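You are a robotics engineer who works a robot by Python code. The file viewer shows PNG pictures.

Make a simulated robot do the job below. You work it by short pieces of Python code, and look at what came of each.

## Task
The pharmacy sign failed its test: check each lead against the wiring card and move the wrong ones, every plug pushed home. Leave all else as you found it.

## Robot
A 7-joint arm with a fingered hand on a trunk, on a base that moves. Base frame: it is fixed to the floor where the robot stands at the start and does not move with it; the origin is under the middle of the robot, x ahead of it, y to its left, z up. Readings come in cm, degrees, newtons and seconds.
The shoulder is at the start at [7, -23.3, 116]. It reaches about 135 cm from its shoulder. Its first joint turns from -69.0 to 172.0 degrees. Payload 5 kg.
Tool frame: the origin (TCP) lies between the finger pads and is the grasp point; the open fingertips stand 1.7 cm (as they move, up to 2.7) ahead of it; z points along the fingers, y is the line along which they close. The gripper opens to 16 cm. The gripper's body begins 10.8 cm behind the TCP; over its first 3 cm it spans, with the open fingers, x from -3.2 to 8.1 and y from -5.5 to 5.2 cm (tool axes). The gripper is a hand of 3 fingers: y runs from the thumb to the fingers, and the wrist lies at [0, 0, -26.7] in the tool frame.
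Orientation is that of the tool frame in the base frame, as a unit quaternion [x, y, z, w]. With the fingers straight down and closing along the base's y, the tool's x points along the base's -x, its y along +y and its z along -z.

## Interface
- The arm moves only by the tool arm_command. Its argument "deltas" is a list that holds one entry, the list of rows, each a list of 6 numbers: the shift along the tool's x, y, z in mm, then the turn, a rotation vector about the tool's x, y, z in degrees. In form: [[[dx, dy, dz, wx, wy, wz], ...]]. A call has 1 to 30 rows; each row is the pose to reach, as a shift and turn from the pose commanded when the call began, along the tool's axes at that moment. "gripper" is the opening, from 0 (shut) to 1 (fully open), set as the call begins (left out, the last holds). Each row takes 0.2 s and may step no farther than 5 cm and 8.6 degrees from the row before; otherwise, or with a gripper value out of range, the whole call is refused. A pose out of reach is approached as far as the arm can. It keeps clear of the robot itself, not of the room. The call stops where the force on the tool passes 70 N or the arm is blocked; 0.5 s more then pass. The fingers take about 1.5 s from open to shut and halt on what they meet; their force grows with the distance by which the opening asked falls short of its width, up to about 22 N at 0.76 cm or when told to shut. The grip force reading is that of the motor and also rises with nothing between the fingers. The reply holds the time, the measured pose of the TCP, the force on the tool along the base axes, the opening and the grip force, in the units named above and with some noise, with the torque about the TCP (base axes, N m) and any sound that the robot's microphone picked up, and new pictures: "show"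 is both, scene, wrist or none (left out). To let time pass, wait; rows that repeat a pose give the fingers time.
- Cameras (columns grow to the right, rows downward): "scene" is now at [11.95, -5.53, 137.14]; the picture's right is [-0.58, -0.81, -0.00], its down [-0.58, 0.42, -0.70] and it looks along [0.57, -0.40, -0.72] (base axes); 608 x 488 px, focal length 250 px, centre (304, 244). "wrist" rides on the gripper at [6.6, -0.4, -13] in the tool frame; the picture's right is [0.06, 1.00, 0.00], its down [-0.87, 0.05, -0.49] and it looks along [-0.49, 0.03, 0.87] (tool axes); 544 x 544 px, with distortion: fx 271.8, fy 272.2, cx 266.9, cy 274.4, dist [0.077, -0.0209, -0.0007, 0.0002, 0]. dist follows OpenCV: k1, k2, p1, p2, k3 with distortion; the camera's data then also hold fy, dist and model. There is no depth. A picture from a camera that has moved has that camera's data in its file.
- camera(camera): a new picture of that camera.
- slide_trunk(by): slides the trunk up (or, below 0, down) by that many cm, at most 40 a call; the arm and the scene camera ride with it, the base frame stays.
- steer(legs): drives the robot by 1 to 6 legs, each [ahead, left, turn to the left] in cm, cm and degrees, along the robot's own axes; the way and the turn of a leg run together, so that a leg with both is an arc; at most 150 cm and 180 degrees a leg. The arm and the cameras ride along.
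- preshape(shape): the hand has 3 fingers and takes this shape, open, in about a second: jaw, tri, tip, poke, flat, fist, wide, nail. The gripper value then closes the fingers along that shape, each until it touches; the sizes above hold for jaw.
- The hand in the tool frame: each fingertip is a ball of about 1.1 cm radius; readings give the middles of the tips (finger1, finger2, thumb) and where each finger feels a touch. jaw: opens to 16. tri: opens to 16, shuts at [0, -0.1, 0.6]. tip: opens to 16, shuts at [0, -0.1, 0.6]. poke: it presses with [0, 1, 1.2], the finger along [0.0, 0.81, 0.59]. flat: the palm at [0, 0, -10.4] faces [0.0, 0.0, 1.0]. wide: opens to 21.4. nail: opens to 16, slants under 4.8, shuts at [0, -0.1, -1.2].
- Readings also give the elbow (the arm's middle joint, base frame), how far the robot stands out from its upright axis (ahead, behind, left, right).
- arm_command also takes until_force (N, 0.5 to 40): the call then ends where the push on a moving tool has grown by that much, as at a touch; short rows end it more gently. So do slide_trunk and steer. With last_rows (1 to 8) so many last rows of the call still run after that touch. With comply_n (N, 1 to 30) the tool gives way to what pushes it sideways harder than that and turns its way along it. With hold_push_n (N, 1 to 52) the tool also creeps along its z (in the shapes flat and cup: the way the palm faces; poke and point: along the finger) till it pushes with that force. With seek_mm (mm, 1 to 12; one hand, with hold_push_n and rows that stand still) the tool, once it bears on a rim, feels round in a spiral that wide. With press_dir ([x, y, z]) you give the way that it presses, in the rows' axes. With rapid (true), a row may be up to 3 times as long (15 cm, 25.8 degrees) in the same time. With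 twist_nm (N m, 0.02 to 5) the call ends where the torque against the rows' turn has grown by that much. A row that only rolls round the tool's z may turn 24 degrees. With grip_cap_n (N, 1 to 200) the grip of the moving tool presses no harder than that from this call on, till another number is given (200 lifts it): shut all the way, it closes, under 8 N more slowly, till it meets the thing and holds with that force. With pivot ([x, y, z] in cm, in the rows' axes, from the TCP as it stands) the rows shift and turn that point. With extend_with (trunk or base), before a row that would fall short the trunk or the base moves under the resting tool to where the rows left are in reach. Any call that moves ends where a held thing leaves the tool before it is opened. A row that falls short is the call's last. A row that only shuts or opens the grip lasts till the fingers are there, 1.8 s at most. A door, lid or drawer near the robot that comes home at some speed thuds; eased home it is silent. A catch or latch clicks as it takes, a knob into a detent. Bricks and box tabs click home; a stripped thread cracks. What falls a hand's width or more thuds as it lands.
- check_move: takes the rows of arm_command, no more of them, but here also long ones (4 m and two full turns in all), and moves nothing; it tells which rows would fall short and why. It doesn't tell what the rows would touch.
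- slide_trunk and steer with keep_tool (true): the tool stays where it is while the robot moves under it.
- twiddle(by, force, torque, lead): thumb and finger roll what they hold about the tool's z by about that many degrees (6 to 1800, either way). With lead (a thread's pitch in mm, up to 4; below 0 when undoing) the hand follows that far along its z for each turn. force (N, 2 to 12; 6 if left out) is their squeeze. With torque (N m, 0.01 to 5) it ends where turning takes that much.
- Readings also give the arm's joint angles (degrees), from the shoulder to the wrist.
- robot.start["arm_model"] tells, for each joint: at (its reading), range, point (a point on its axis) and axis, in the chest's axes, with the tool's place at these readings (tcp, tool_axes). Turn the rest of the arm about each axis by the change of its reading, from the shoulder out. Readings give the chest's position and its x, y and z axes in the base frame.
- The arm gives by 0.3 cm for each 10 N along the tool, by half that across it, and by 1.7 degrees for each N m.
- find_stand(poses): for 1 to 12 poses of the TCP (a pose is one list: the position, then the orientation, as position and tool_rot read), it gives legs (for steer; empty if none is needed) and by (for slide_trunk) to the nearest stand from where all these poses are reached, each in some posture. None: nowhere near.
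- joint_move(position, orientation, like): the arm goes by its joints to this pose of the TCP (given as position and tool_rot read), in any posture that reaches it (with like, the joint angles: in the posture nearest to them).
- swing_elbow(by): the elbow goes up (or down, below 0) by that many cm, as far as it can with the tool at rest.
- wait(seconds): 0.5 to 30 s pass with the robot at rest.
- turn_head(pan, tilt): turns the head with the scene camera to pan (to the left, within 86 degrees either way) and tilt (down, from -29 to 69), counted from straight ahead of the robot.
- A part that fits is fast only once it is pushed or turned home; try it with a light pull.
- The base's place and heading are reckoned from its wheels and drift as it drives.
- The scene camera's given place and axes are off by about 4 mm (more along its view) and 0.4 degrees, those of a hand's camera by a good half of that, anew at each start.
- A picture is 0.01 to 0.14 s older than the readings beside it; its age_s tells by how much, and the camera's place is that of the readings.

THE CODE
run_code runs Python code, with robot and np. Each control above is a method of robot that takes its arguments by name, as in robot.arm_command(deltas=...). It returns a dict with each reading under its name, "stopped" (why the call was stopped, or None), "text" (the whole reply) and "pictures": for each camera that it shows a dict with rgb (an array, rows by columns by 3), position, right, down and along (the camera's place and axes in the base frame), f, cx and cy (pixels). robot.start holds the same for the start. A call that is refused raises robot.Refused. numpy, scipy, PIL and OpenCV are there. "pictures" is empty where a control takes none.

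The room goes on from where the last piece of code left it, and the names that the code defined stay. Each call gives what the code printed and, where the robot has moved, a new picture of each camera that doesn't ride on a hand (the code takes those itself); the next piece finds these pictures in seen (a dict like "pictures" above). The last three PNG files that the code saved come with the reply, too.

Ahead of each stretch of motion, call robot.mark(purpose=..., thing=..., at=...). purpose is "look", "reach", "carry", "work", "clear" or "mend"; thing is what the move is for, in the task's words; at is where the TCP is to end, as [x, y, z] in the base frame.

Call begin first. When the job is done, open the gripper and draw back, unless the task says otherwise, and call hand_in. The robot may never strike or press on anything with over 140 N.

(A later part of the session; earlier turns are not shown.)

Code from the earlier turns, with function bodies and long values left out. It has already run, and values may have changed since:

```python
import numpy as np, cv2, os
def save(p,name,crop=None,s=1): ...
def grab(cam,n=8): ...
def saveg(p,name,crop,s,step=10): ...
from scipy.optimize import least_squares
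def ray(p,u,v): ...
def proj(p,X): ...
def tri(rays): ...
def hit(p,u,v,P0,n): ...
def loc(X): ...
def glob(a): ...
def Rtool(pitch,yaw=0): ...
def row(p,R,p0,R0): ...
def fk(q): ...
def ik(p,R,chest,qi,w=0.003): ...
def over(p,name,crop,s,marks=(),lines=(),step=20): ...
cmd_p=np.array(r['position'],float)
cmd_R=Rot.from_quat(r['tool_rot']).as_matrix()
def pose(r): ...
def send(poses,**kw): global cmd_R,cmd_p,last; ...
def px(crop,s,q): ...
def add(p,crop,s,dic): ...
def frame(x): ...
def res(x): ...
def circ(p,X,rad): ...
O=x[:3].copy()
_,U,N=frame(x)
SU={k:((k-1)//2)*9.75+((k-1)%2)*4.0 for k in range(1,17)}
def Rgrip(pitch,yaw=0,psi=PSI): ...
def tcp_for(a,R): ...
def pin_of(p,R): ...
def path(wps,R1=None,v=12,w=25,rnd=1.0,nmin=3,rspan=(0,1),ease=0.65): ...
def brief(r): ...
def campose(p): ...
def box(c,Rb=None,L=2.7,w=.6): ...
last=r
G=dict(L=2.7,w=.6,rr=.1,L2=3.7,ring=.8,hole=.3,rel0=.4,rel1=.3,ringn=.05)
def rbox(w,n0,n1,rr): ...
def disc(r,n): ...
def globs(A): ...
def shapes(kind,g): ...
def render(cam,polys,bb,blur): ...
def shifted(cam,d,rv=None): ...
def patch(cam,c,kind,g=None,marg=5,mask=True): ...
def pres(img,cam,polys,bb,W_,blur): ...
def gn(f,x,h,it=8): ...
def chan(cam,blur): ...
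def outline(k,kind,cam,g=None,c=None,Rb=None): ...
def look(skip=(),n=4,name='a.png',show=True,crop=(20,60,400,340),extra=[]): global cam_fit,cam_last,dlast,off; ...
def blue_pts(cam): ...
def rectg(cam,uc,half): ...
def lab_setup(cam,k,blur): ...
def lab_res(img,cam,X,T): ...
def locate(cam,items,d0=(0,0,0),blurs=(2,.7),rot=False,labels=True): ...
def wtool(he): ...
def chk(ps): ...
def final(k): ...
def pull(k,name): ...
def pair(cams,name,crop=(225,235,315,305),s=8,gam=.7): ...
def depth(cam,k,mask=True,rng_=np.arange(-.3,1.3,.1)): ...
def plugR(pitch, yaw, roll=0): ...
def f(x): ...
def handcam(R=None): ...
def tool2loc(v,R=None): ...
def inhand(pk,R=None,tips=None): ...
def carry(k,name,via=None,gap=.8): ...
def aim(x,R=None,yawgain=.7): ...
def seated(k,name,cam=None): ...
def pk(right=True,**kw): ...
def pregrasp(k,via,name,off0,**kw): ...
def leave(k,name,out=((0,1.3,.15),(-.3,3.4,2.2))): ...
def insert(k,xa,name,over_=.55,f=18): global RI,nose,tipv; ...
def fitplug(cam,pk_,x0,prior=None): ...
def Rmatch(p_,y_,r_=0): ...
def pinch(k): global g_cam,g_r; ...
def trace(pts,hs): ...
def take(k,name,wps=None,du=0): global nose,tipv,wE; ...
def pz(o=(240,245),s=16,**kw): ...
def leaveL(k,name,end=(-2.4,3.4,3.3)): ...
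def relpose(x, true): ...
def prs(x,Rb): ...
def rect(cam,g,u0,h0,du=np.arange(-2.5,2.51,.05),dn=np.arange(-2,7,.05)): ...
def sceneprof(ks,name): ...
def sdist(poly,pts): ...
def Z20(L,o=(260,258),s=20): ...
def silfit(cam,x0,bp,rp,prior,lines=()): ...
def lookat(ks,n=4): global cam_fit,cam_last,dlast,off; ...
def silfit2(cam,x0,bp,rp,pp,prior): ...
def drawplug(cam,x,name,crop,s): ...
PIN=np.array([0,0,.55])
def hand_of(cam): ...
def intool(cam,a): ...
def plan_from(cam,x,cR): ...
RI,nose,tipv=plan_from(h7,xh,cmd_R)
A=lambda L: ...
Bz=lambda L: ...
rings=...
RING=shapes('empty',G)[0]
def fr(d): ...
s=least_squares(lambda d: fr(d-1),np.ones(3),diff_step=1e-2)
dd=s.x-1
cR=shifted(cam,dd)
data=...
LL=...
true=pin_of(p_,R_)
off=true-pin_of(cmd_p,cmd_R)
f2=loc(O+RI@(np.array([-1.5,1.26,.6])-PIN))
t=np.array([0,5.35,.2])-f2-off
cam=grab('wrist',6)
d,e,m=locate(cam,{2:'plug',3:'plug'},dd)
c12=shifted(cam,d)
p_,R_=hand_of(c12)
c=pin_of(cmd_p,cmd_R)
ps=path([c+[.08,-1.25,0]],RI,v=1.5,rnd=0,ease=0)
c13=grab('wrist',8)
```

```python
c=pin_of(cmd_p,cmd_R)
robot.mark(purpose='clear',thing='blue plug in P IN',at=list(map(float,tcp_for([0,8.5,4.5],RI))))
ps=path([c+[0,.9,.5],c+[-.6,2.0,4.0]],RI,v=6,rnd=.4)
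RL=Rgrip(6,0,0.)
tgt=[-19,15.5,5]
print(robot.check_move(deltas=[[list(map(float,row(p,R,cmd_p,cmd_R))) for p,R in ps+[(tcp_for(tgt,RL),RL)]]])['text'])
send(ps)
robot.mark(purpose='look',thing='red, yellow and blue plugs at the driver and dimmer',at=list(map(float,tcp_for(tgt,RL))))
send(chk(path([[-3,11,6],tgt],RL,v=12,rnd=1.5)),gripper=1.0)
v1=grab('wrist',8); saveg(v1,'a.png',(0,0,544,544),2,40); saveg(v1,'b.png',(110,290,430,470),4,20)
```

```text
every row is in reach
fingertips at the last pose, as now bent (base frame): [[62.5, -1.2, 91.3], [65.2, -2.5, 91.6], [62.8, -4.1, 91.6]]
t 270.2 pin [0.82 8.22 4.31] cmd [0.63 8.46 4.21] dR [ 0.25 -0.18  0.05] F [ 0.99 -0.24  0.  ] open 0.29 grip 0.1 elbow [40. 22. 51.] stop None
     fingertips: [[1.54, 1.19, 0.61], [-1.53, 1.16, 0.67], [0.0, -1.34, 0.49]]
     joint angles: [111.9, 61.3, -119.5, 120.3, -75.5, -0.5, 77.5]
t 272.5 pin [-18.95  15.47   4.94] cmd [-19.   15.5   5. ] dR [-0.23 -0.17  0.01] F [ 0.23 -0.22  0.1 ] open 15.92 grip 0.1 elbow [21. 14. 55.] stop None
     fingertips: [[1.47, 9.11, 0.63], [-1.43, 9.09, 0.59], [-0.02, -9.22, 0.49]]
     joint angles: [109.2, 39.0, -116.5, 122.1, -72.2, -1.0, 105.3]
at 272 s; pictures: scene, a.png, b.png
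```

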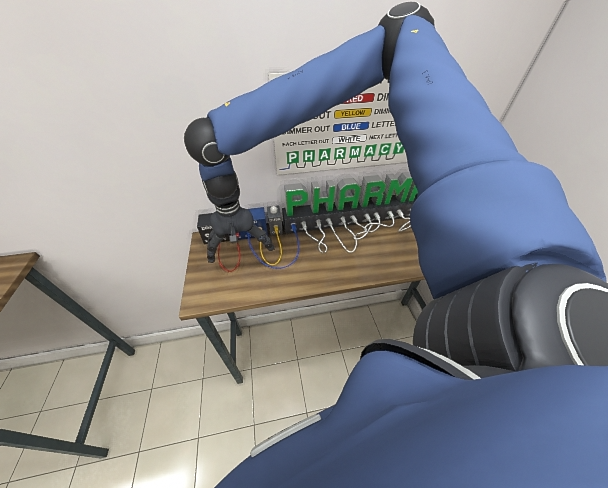

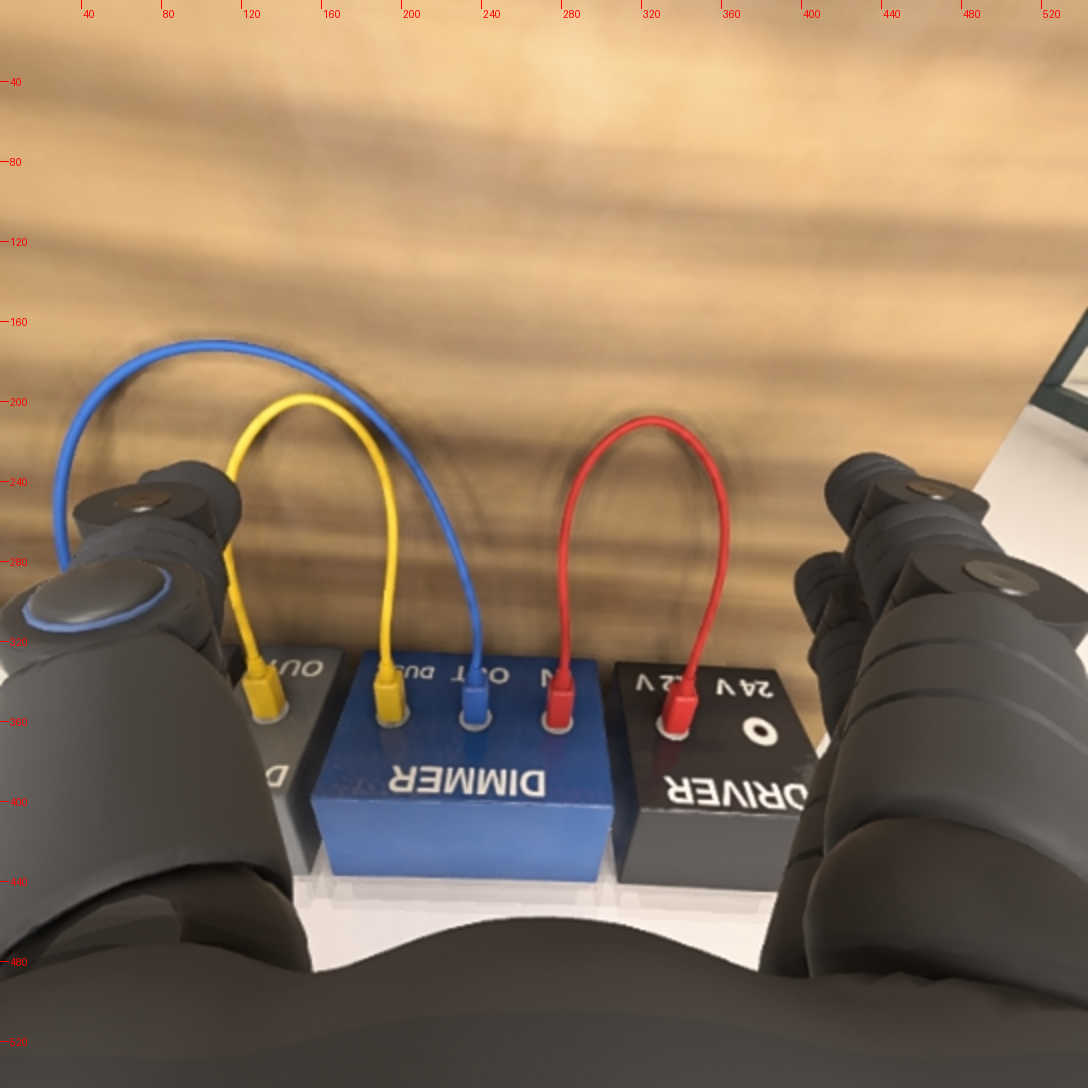

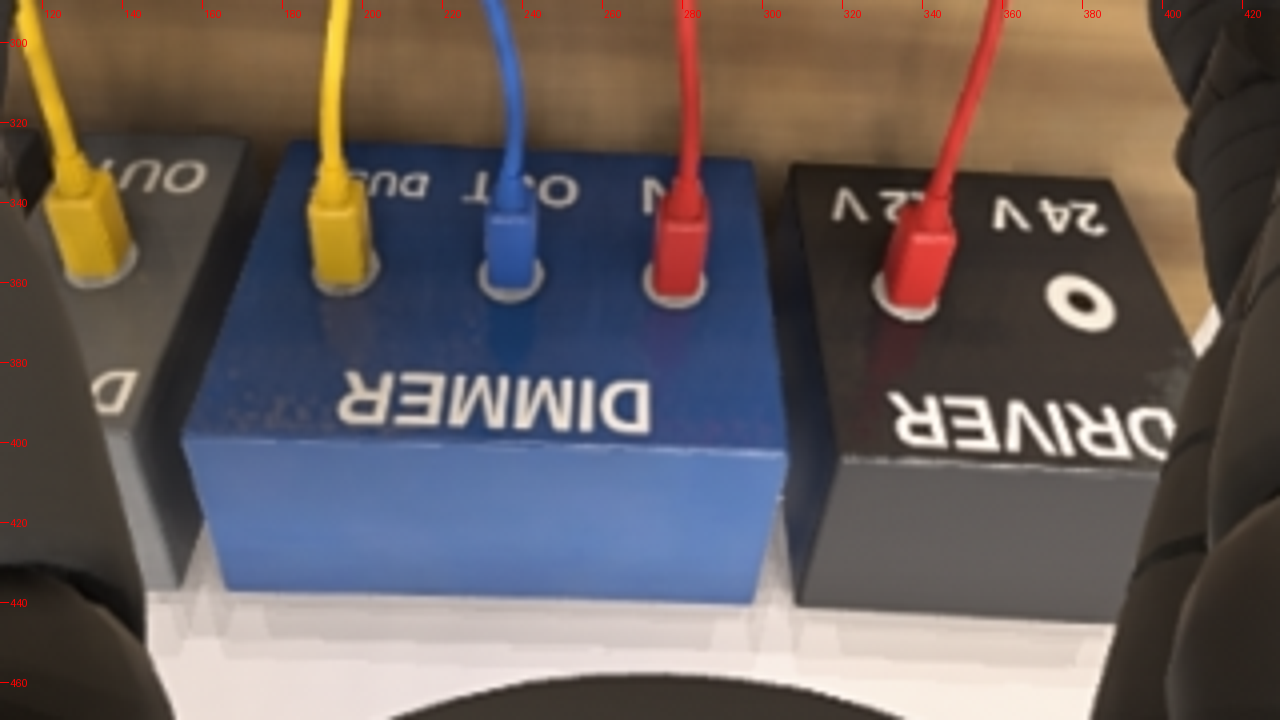

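```python
v1=grab('wrist',16)
pair([v1],'a.png',crop=(178,322,298,372),s=12,gam=.9)
pair([v1],'b.png',crop=(258,325,358,375),s=12,gam=.9)
g=v1['rgb'].astype(float)
for nm,x0 in (('yel',195),('blue',237),('red',278)):
    print(nm); 
    for y in range(338,369): print(y,np.round(g[y,x0-1:x0+2].mean(0)).astype(int),end=' | ')
    print()
```

```text
yel
338 [209 160  28] | 339 [205 157  28] | 340 [195 147  21] | 341 [197 150  24] | 342 [213 166  42] | 343 [235 188  66] | 344 [218 172  50] | 345 [205 160  36] | 346 [203 159  35] | 347 [200 157  34] | 348 [197 154  33] | 349 [194 152  32] | 350 [192 150  31] | 351 [190 149  31] | 352 [189 148  30] | 353 [188 147  29] | 354 [185 145  27] | 355 [182 142  26] | 356 [179 140  25] | 357 [176 138  25] | 358 [173 135  27] | 359 [167 133  40] | 360 [146 119  53] | 361 [113  95  59] | 362 [106  95  79] | 363 [94 88 84] | 364 [62 59 64] | 365 [56 56 66] | 366 [56 58 71] | 367 [56 58 73] | 368 [56 58 74] | 
blue
338 [ 53  92 165] | 339 [ 52  91 163] | 340 [ 53  90 160] | 341 [ 53  87 155] | 342 [ 49  79 143] | 343 [ 56  84 145] | 344 [ 78 104 165] | 345 [ 84 112 176] | 346 [ 63  94 162] | 347 [ 56  89 159] | 348 [ 56  90 160] | 349 [ 55  89 159] | 350 [ 53  88 158] | 351 [ 52  86 157] | 352 [ 50  85 155] | 353 [ 49  84 154] | 354 [ 47  82 152] | 355 [ 46  81 151] | 356 [ 45  80 149] | 357 [ 44  78 146] | 358 [ 42  76 143] | 359 [ 41  73 139] | 360 [ 42  70 130] | 361 [ 51  71 116] | 362 [ 92 100 123] | 363 [119 118 125] | 364 [126 126 130] | 365 [ 84  91 106] | 366 [35 52 81] | 367 [26 51 88] | 368 [25 52 93] | 
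red
338 [144  46  44] | 339 [154  44  39] | 340 [163  46  41] | 341 [167  46  41] | 342 [168  47  41] | 343 [164  45  39] | 344 [160  41  35] | 345 [177  56  50] | 346 [202  76  70] | 347 [208  78  73] | 348 [191  60  56] | 349 [190  57  54] | 350 [190  57  54] | 351 [189  56  53] | 352 [188  56  53] | 353 [187  55  52] | 354 [186  54  51] | 355 [185  53  50] | 356 [184  52  49] | 357 [182  51  48] | 358 [179  49  47] | 359 [177  48  46] | 360 [176  47  45] | 361 [173  47  44] | 362 [162  48  44] | 363 [151  64  59] | 364 [160 112 105] | 365 [150 129 122] | 366 [143 134 136] | 367 [67 63 81] | 368 [51 49 80] |
at 272 s; pictures: a.png, b.png
```

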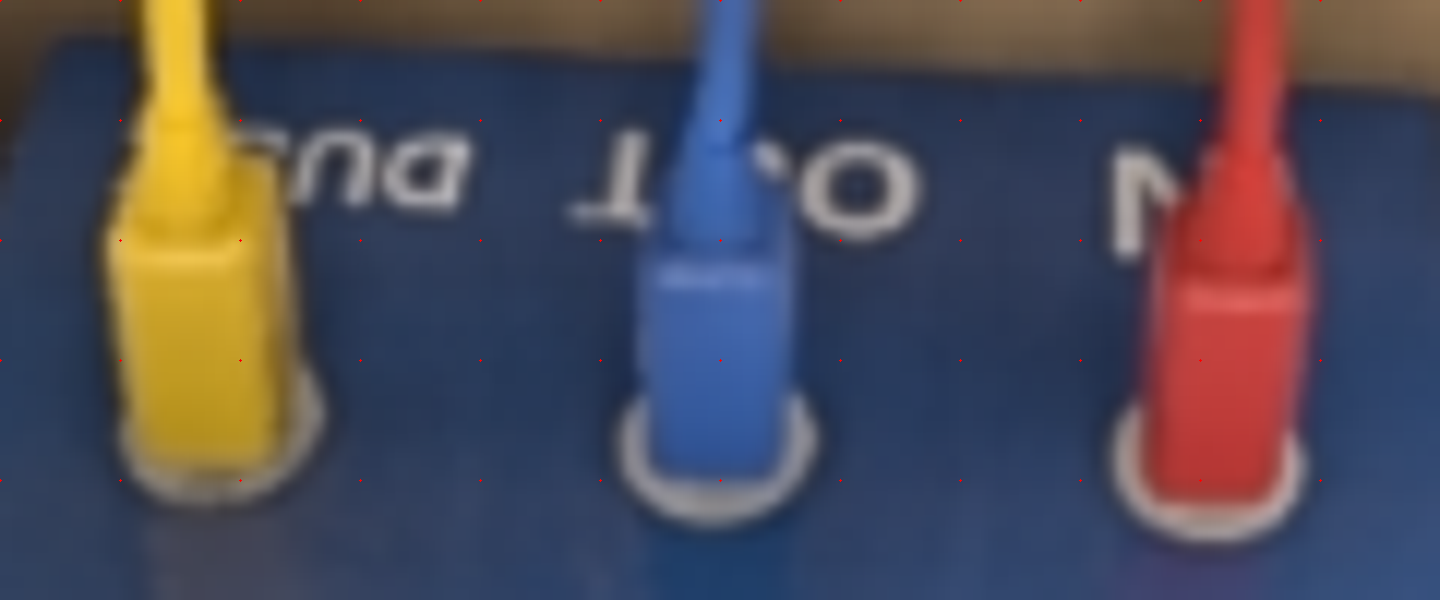

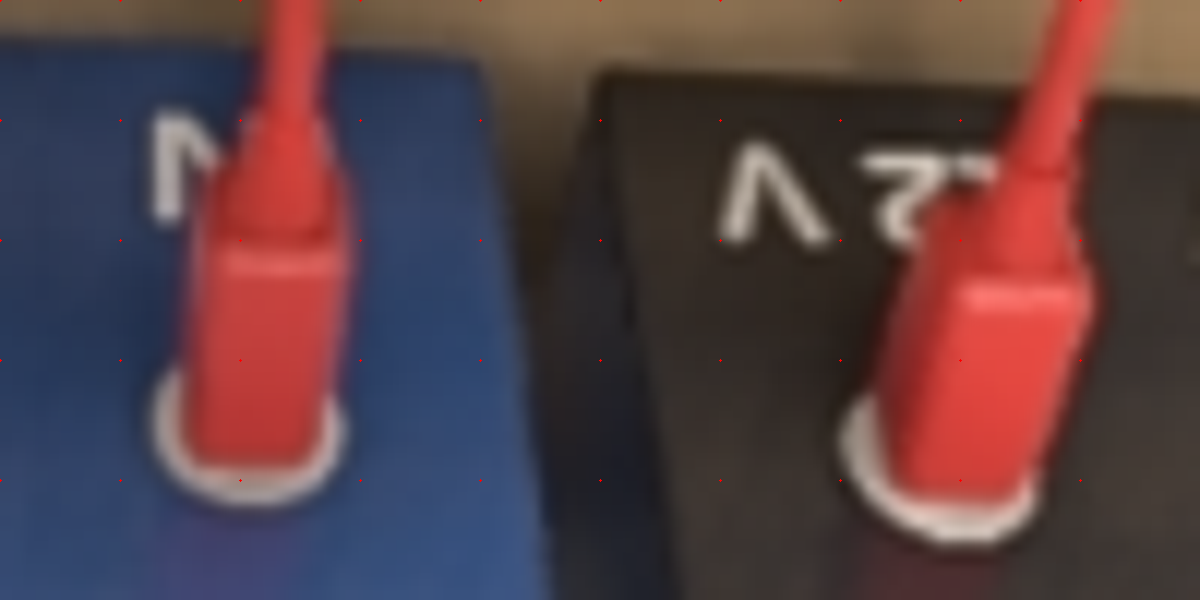

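```python
sA=grab('scene',10); saveg(sA,'a.png',(185,190,425,280),6,20)
tgt=[4,22,14]
robot.mark(purpose='clear',thing='pharmacy sign',at=list(map(float,tcp_for(tgt,RL))))
send(chk(path([[-12,19,11],tgt],RL,v=13,rnd=2)))
sB=grab('scene',10); saveg(sB,'b.png',(320,180,500,265),8,20)
v2=grab('wrist',8); saveg(v2,'c.png',(0,0,544,544),2,40)
```

```text
t 275.1 pin [ 4.09 21.73 13.89] cmd [ 4. 22. 14.] dR [ 0.08 -0.36  0.02] F [ 1.08 -0.28  1.4 ] open 15.92 grip 0.1 elbow [46. 27. 56.] stop None
     fingertips: [[1.47, 9.11, 0.63], [-1.43, 9.09, 0.59], [-0.02, -9.22, 0.49]]
     joint angles: [129.6, 66.1, -123.0, 141.4, -81.4, 6.0, 96.5]
at 275 s; pictures: scene, a.png, b.png, c.png
```

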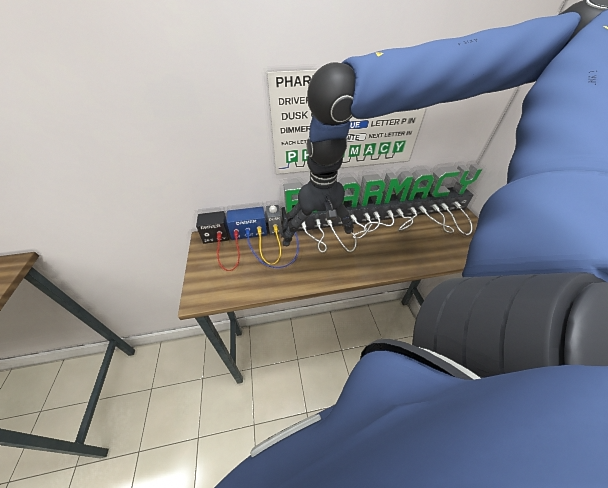

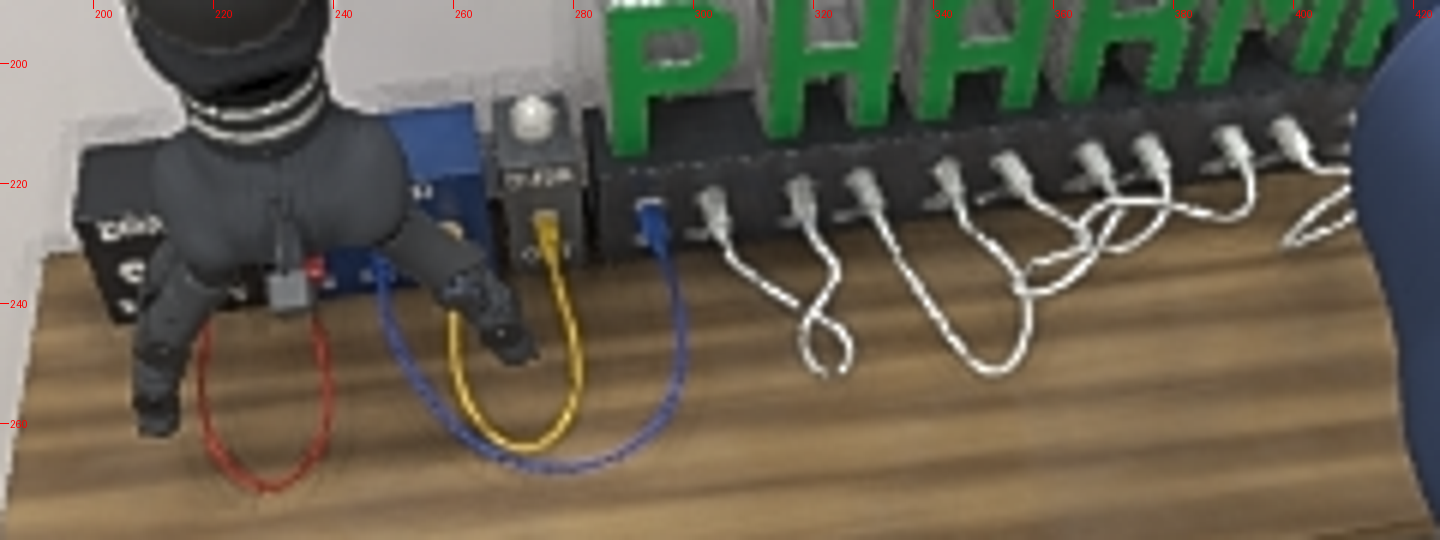

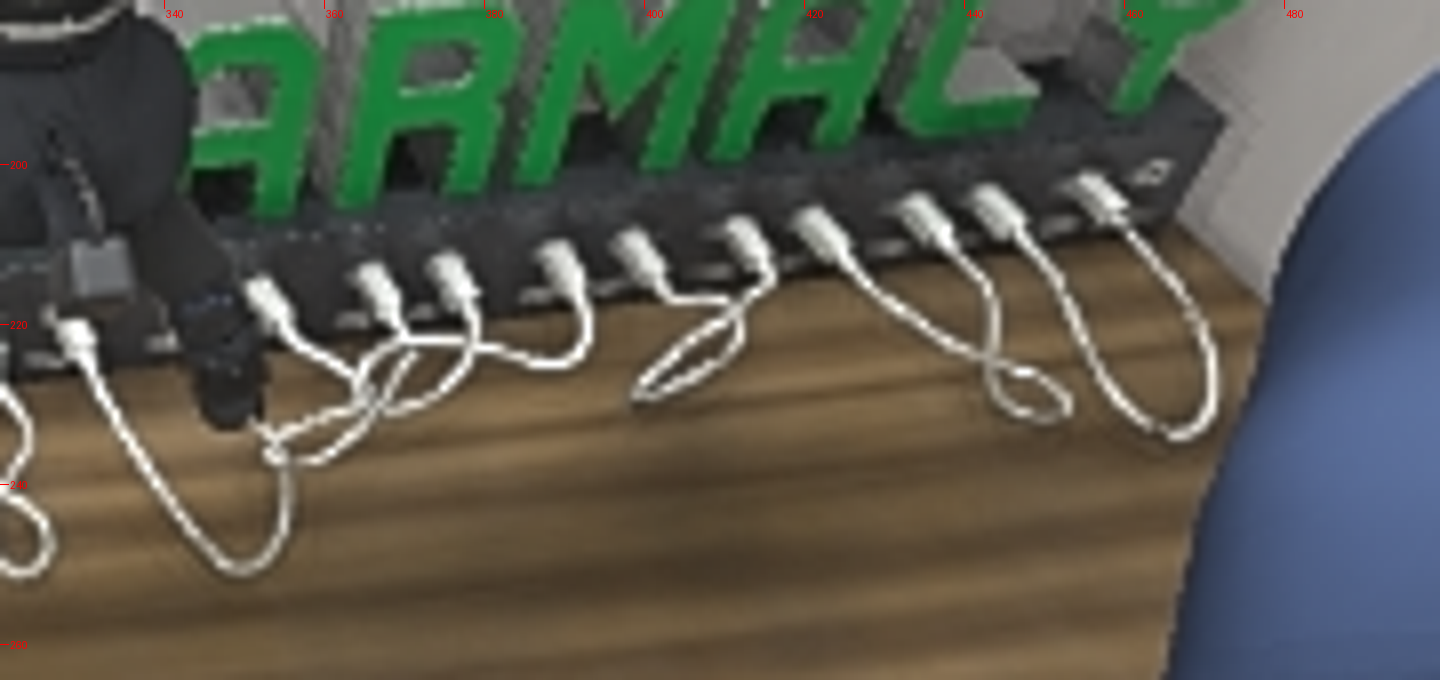

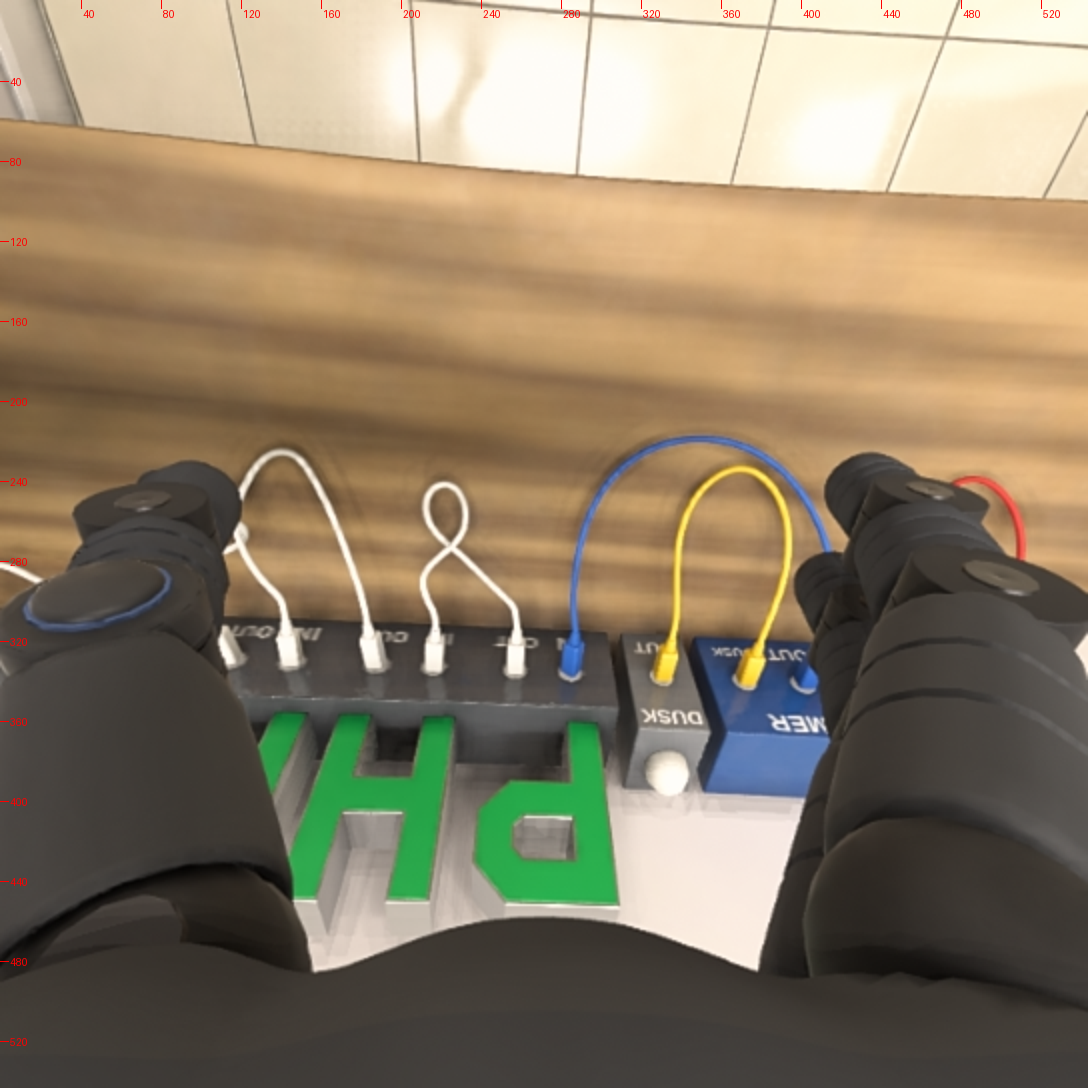

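Request:
hand_in()

```text
Handed in.
```

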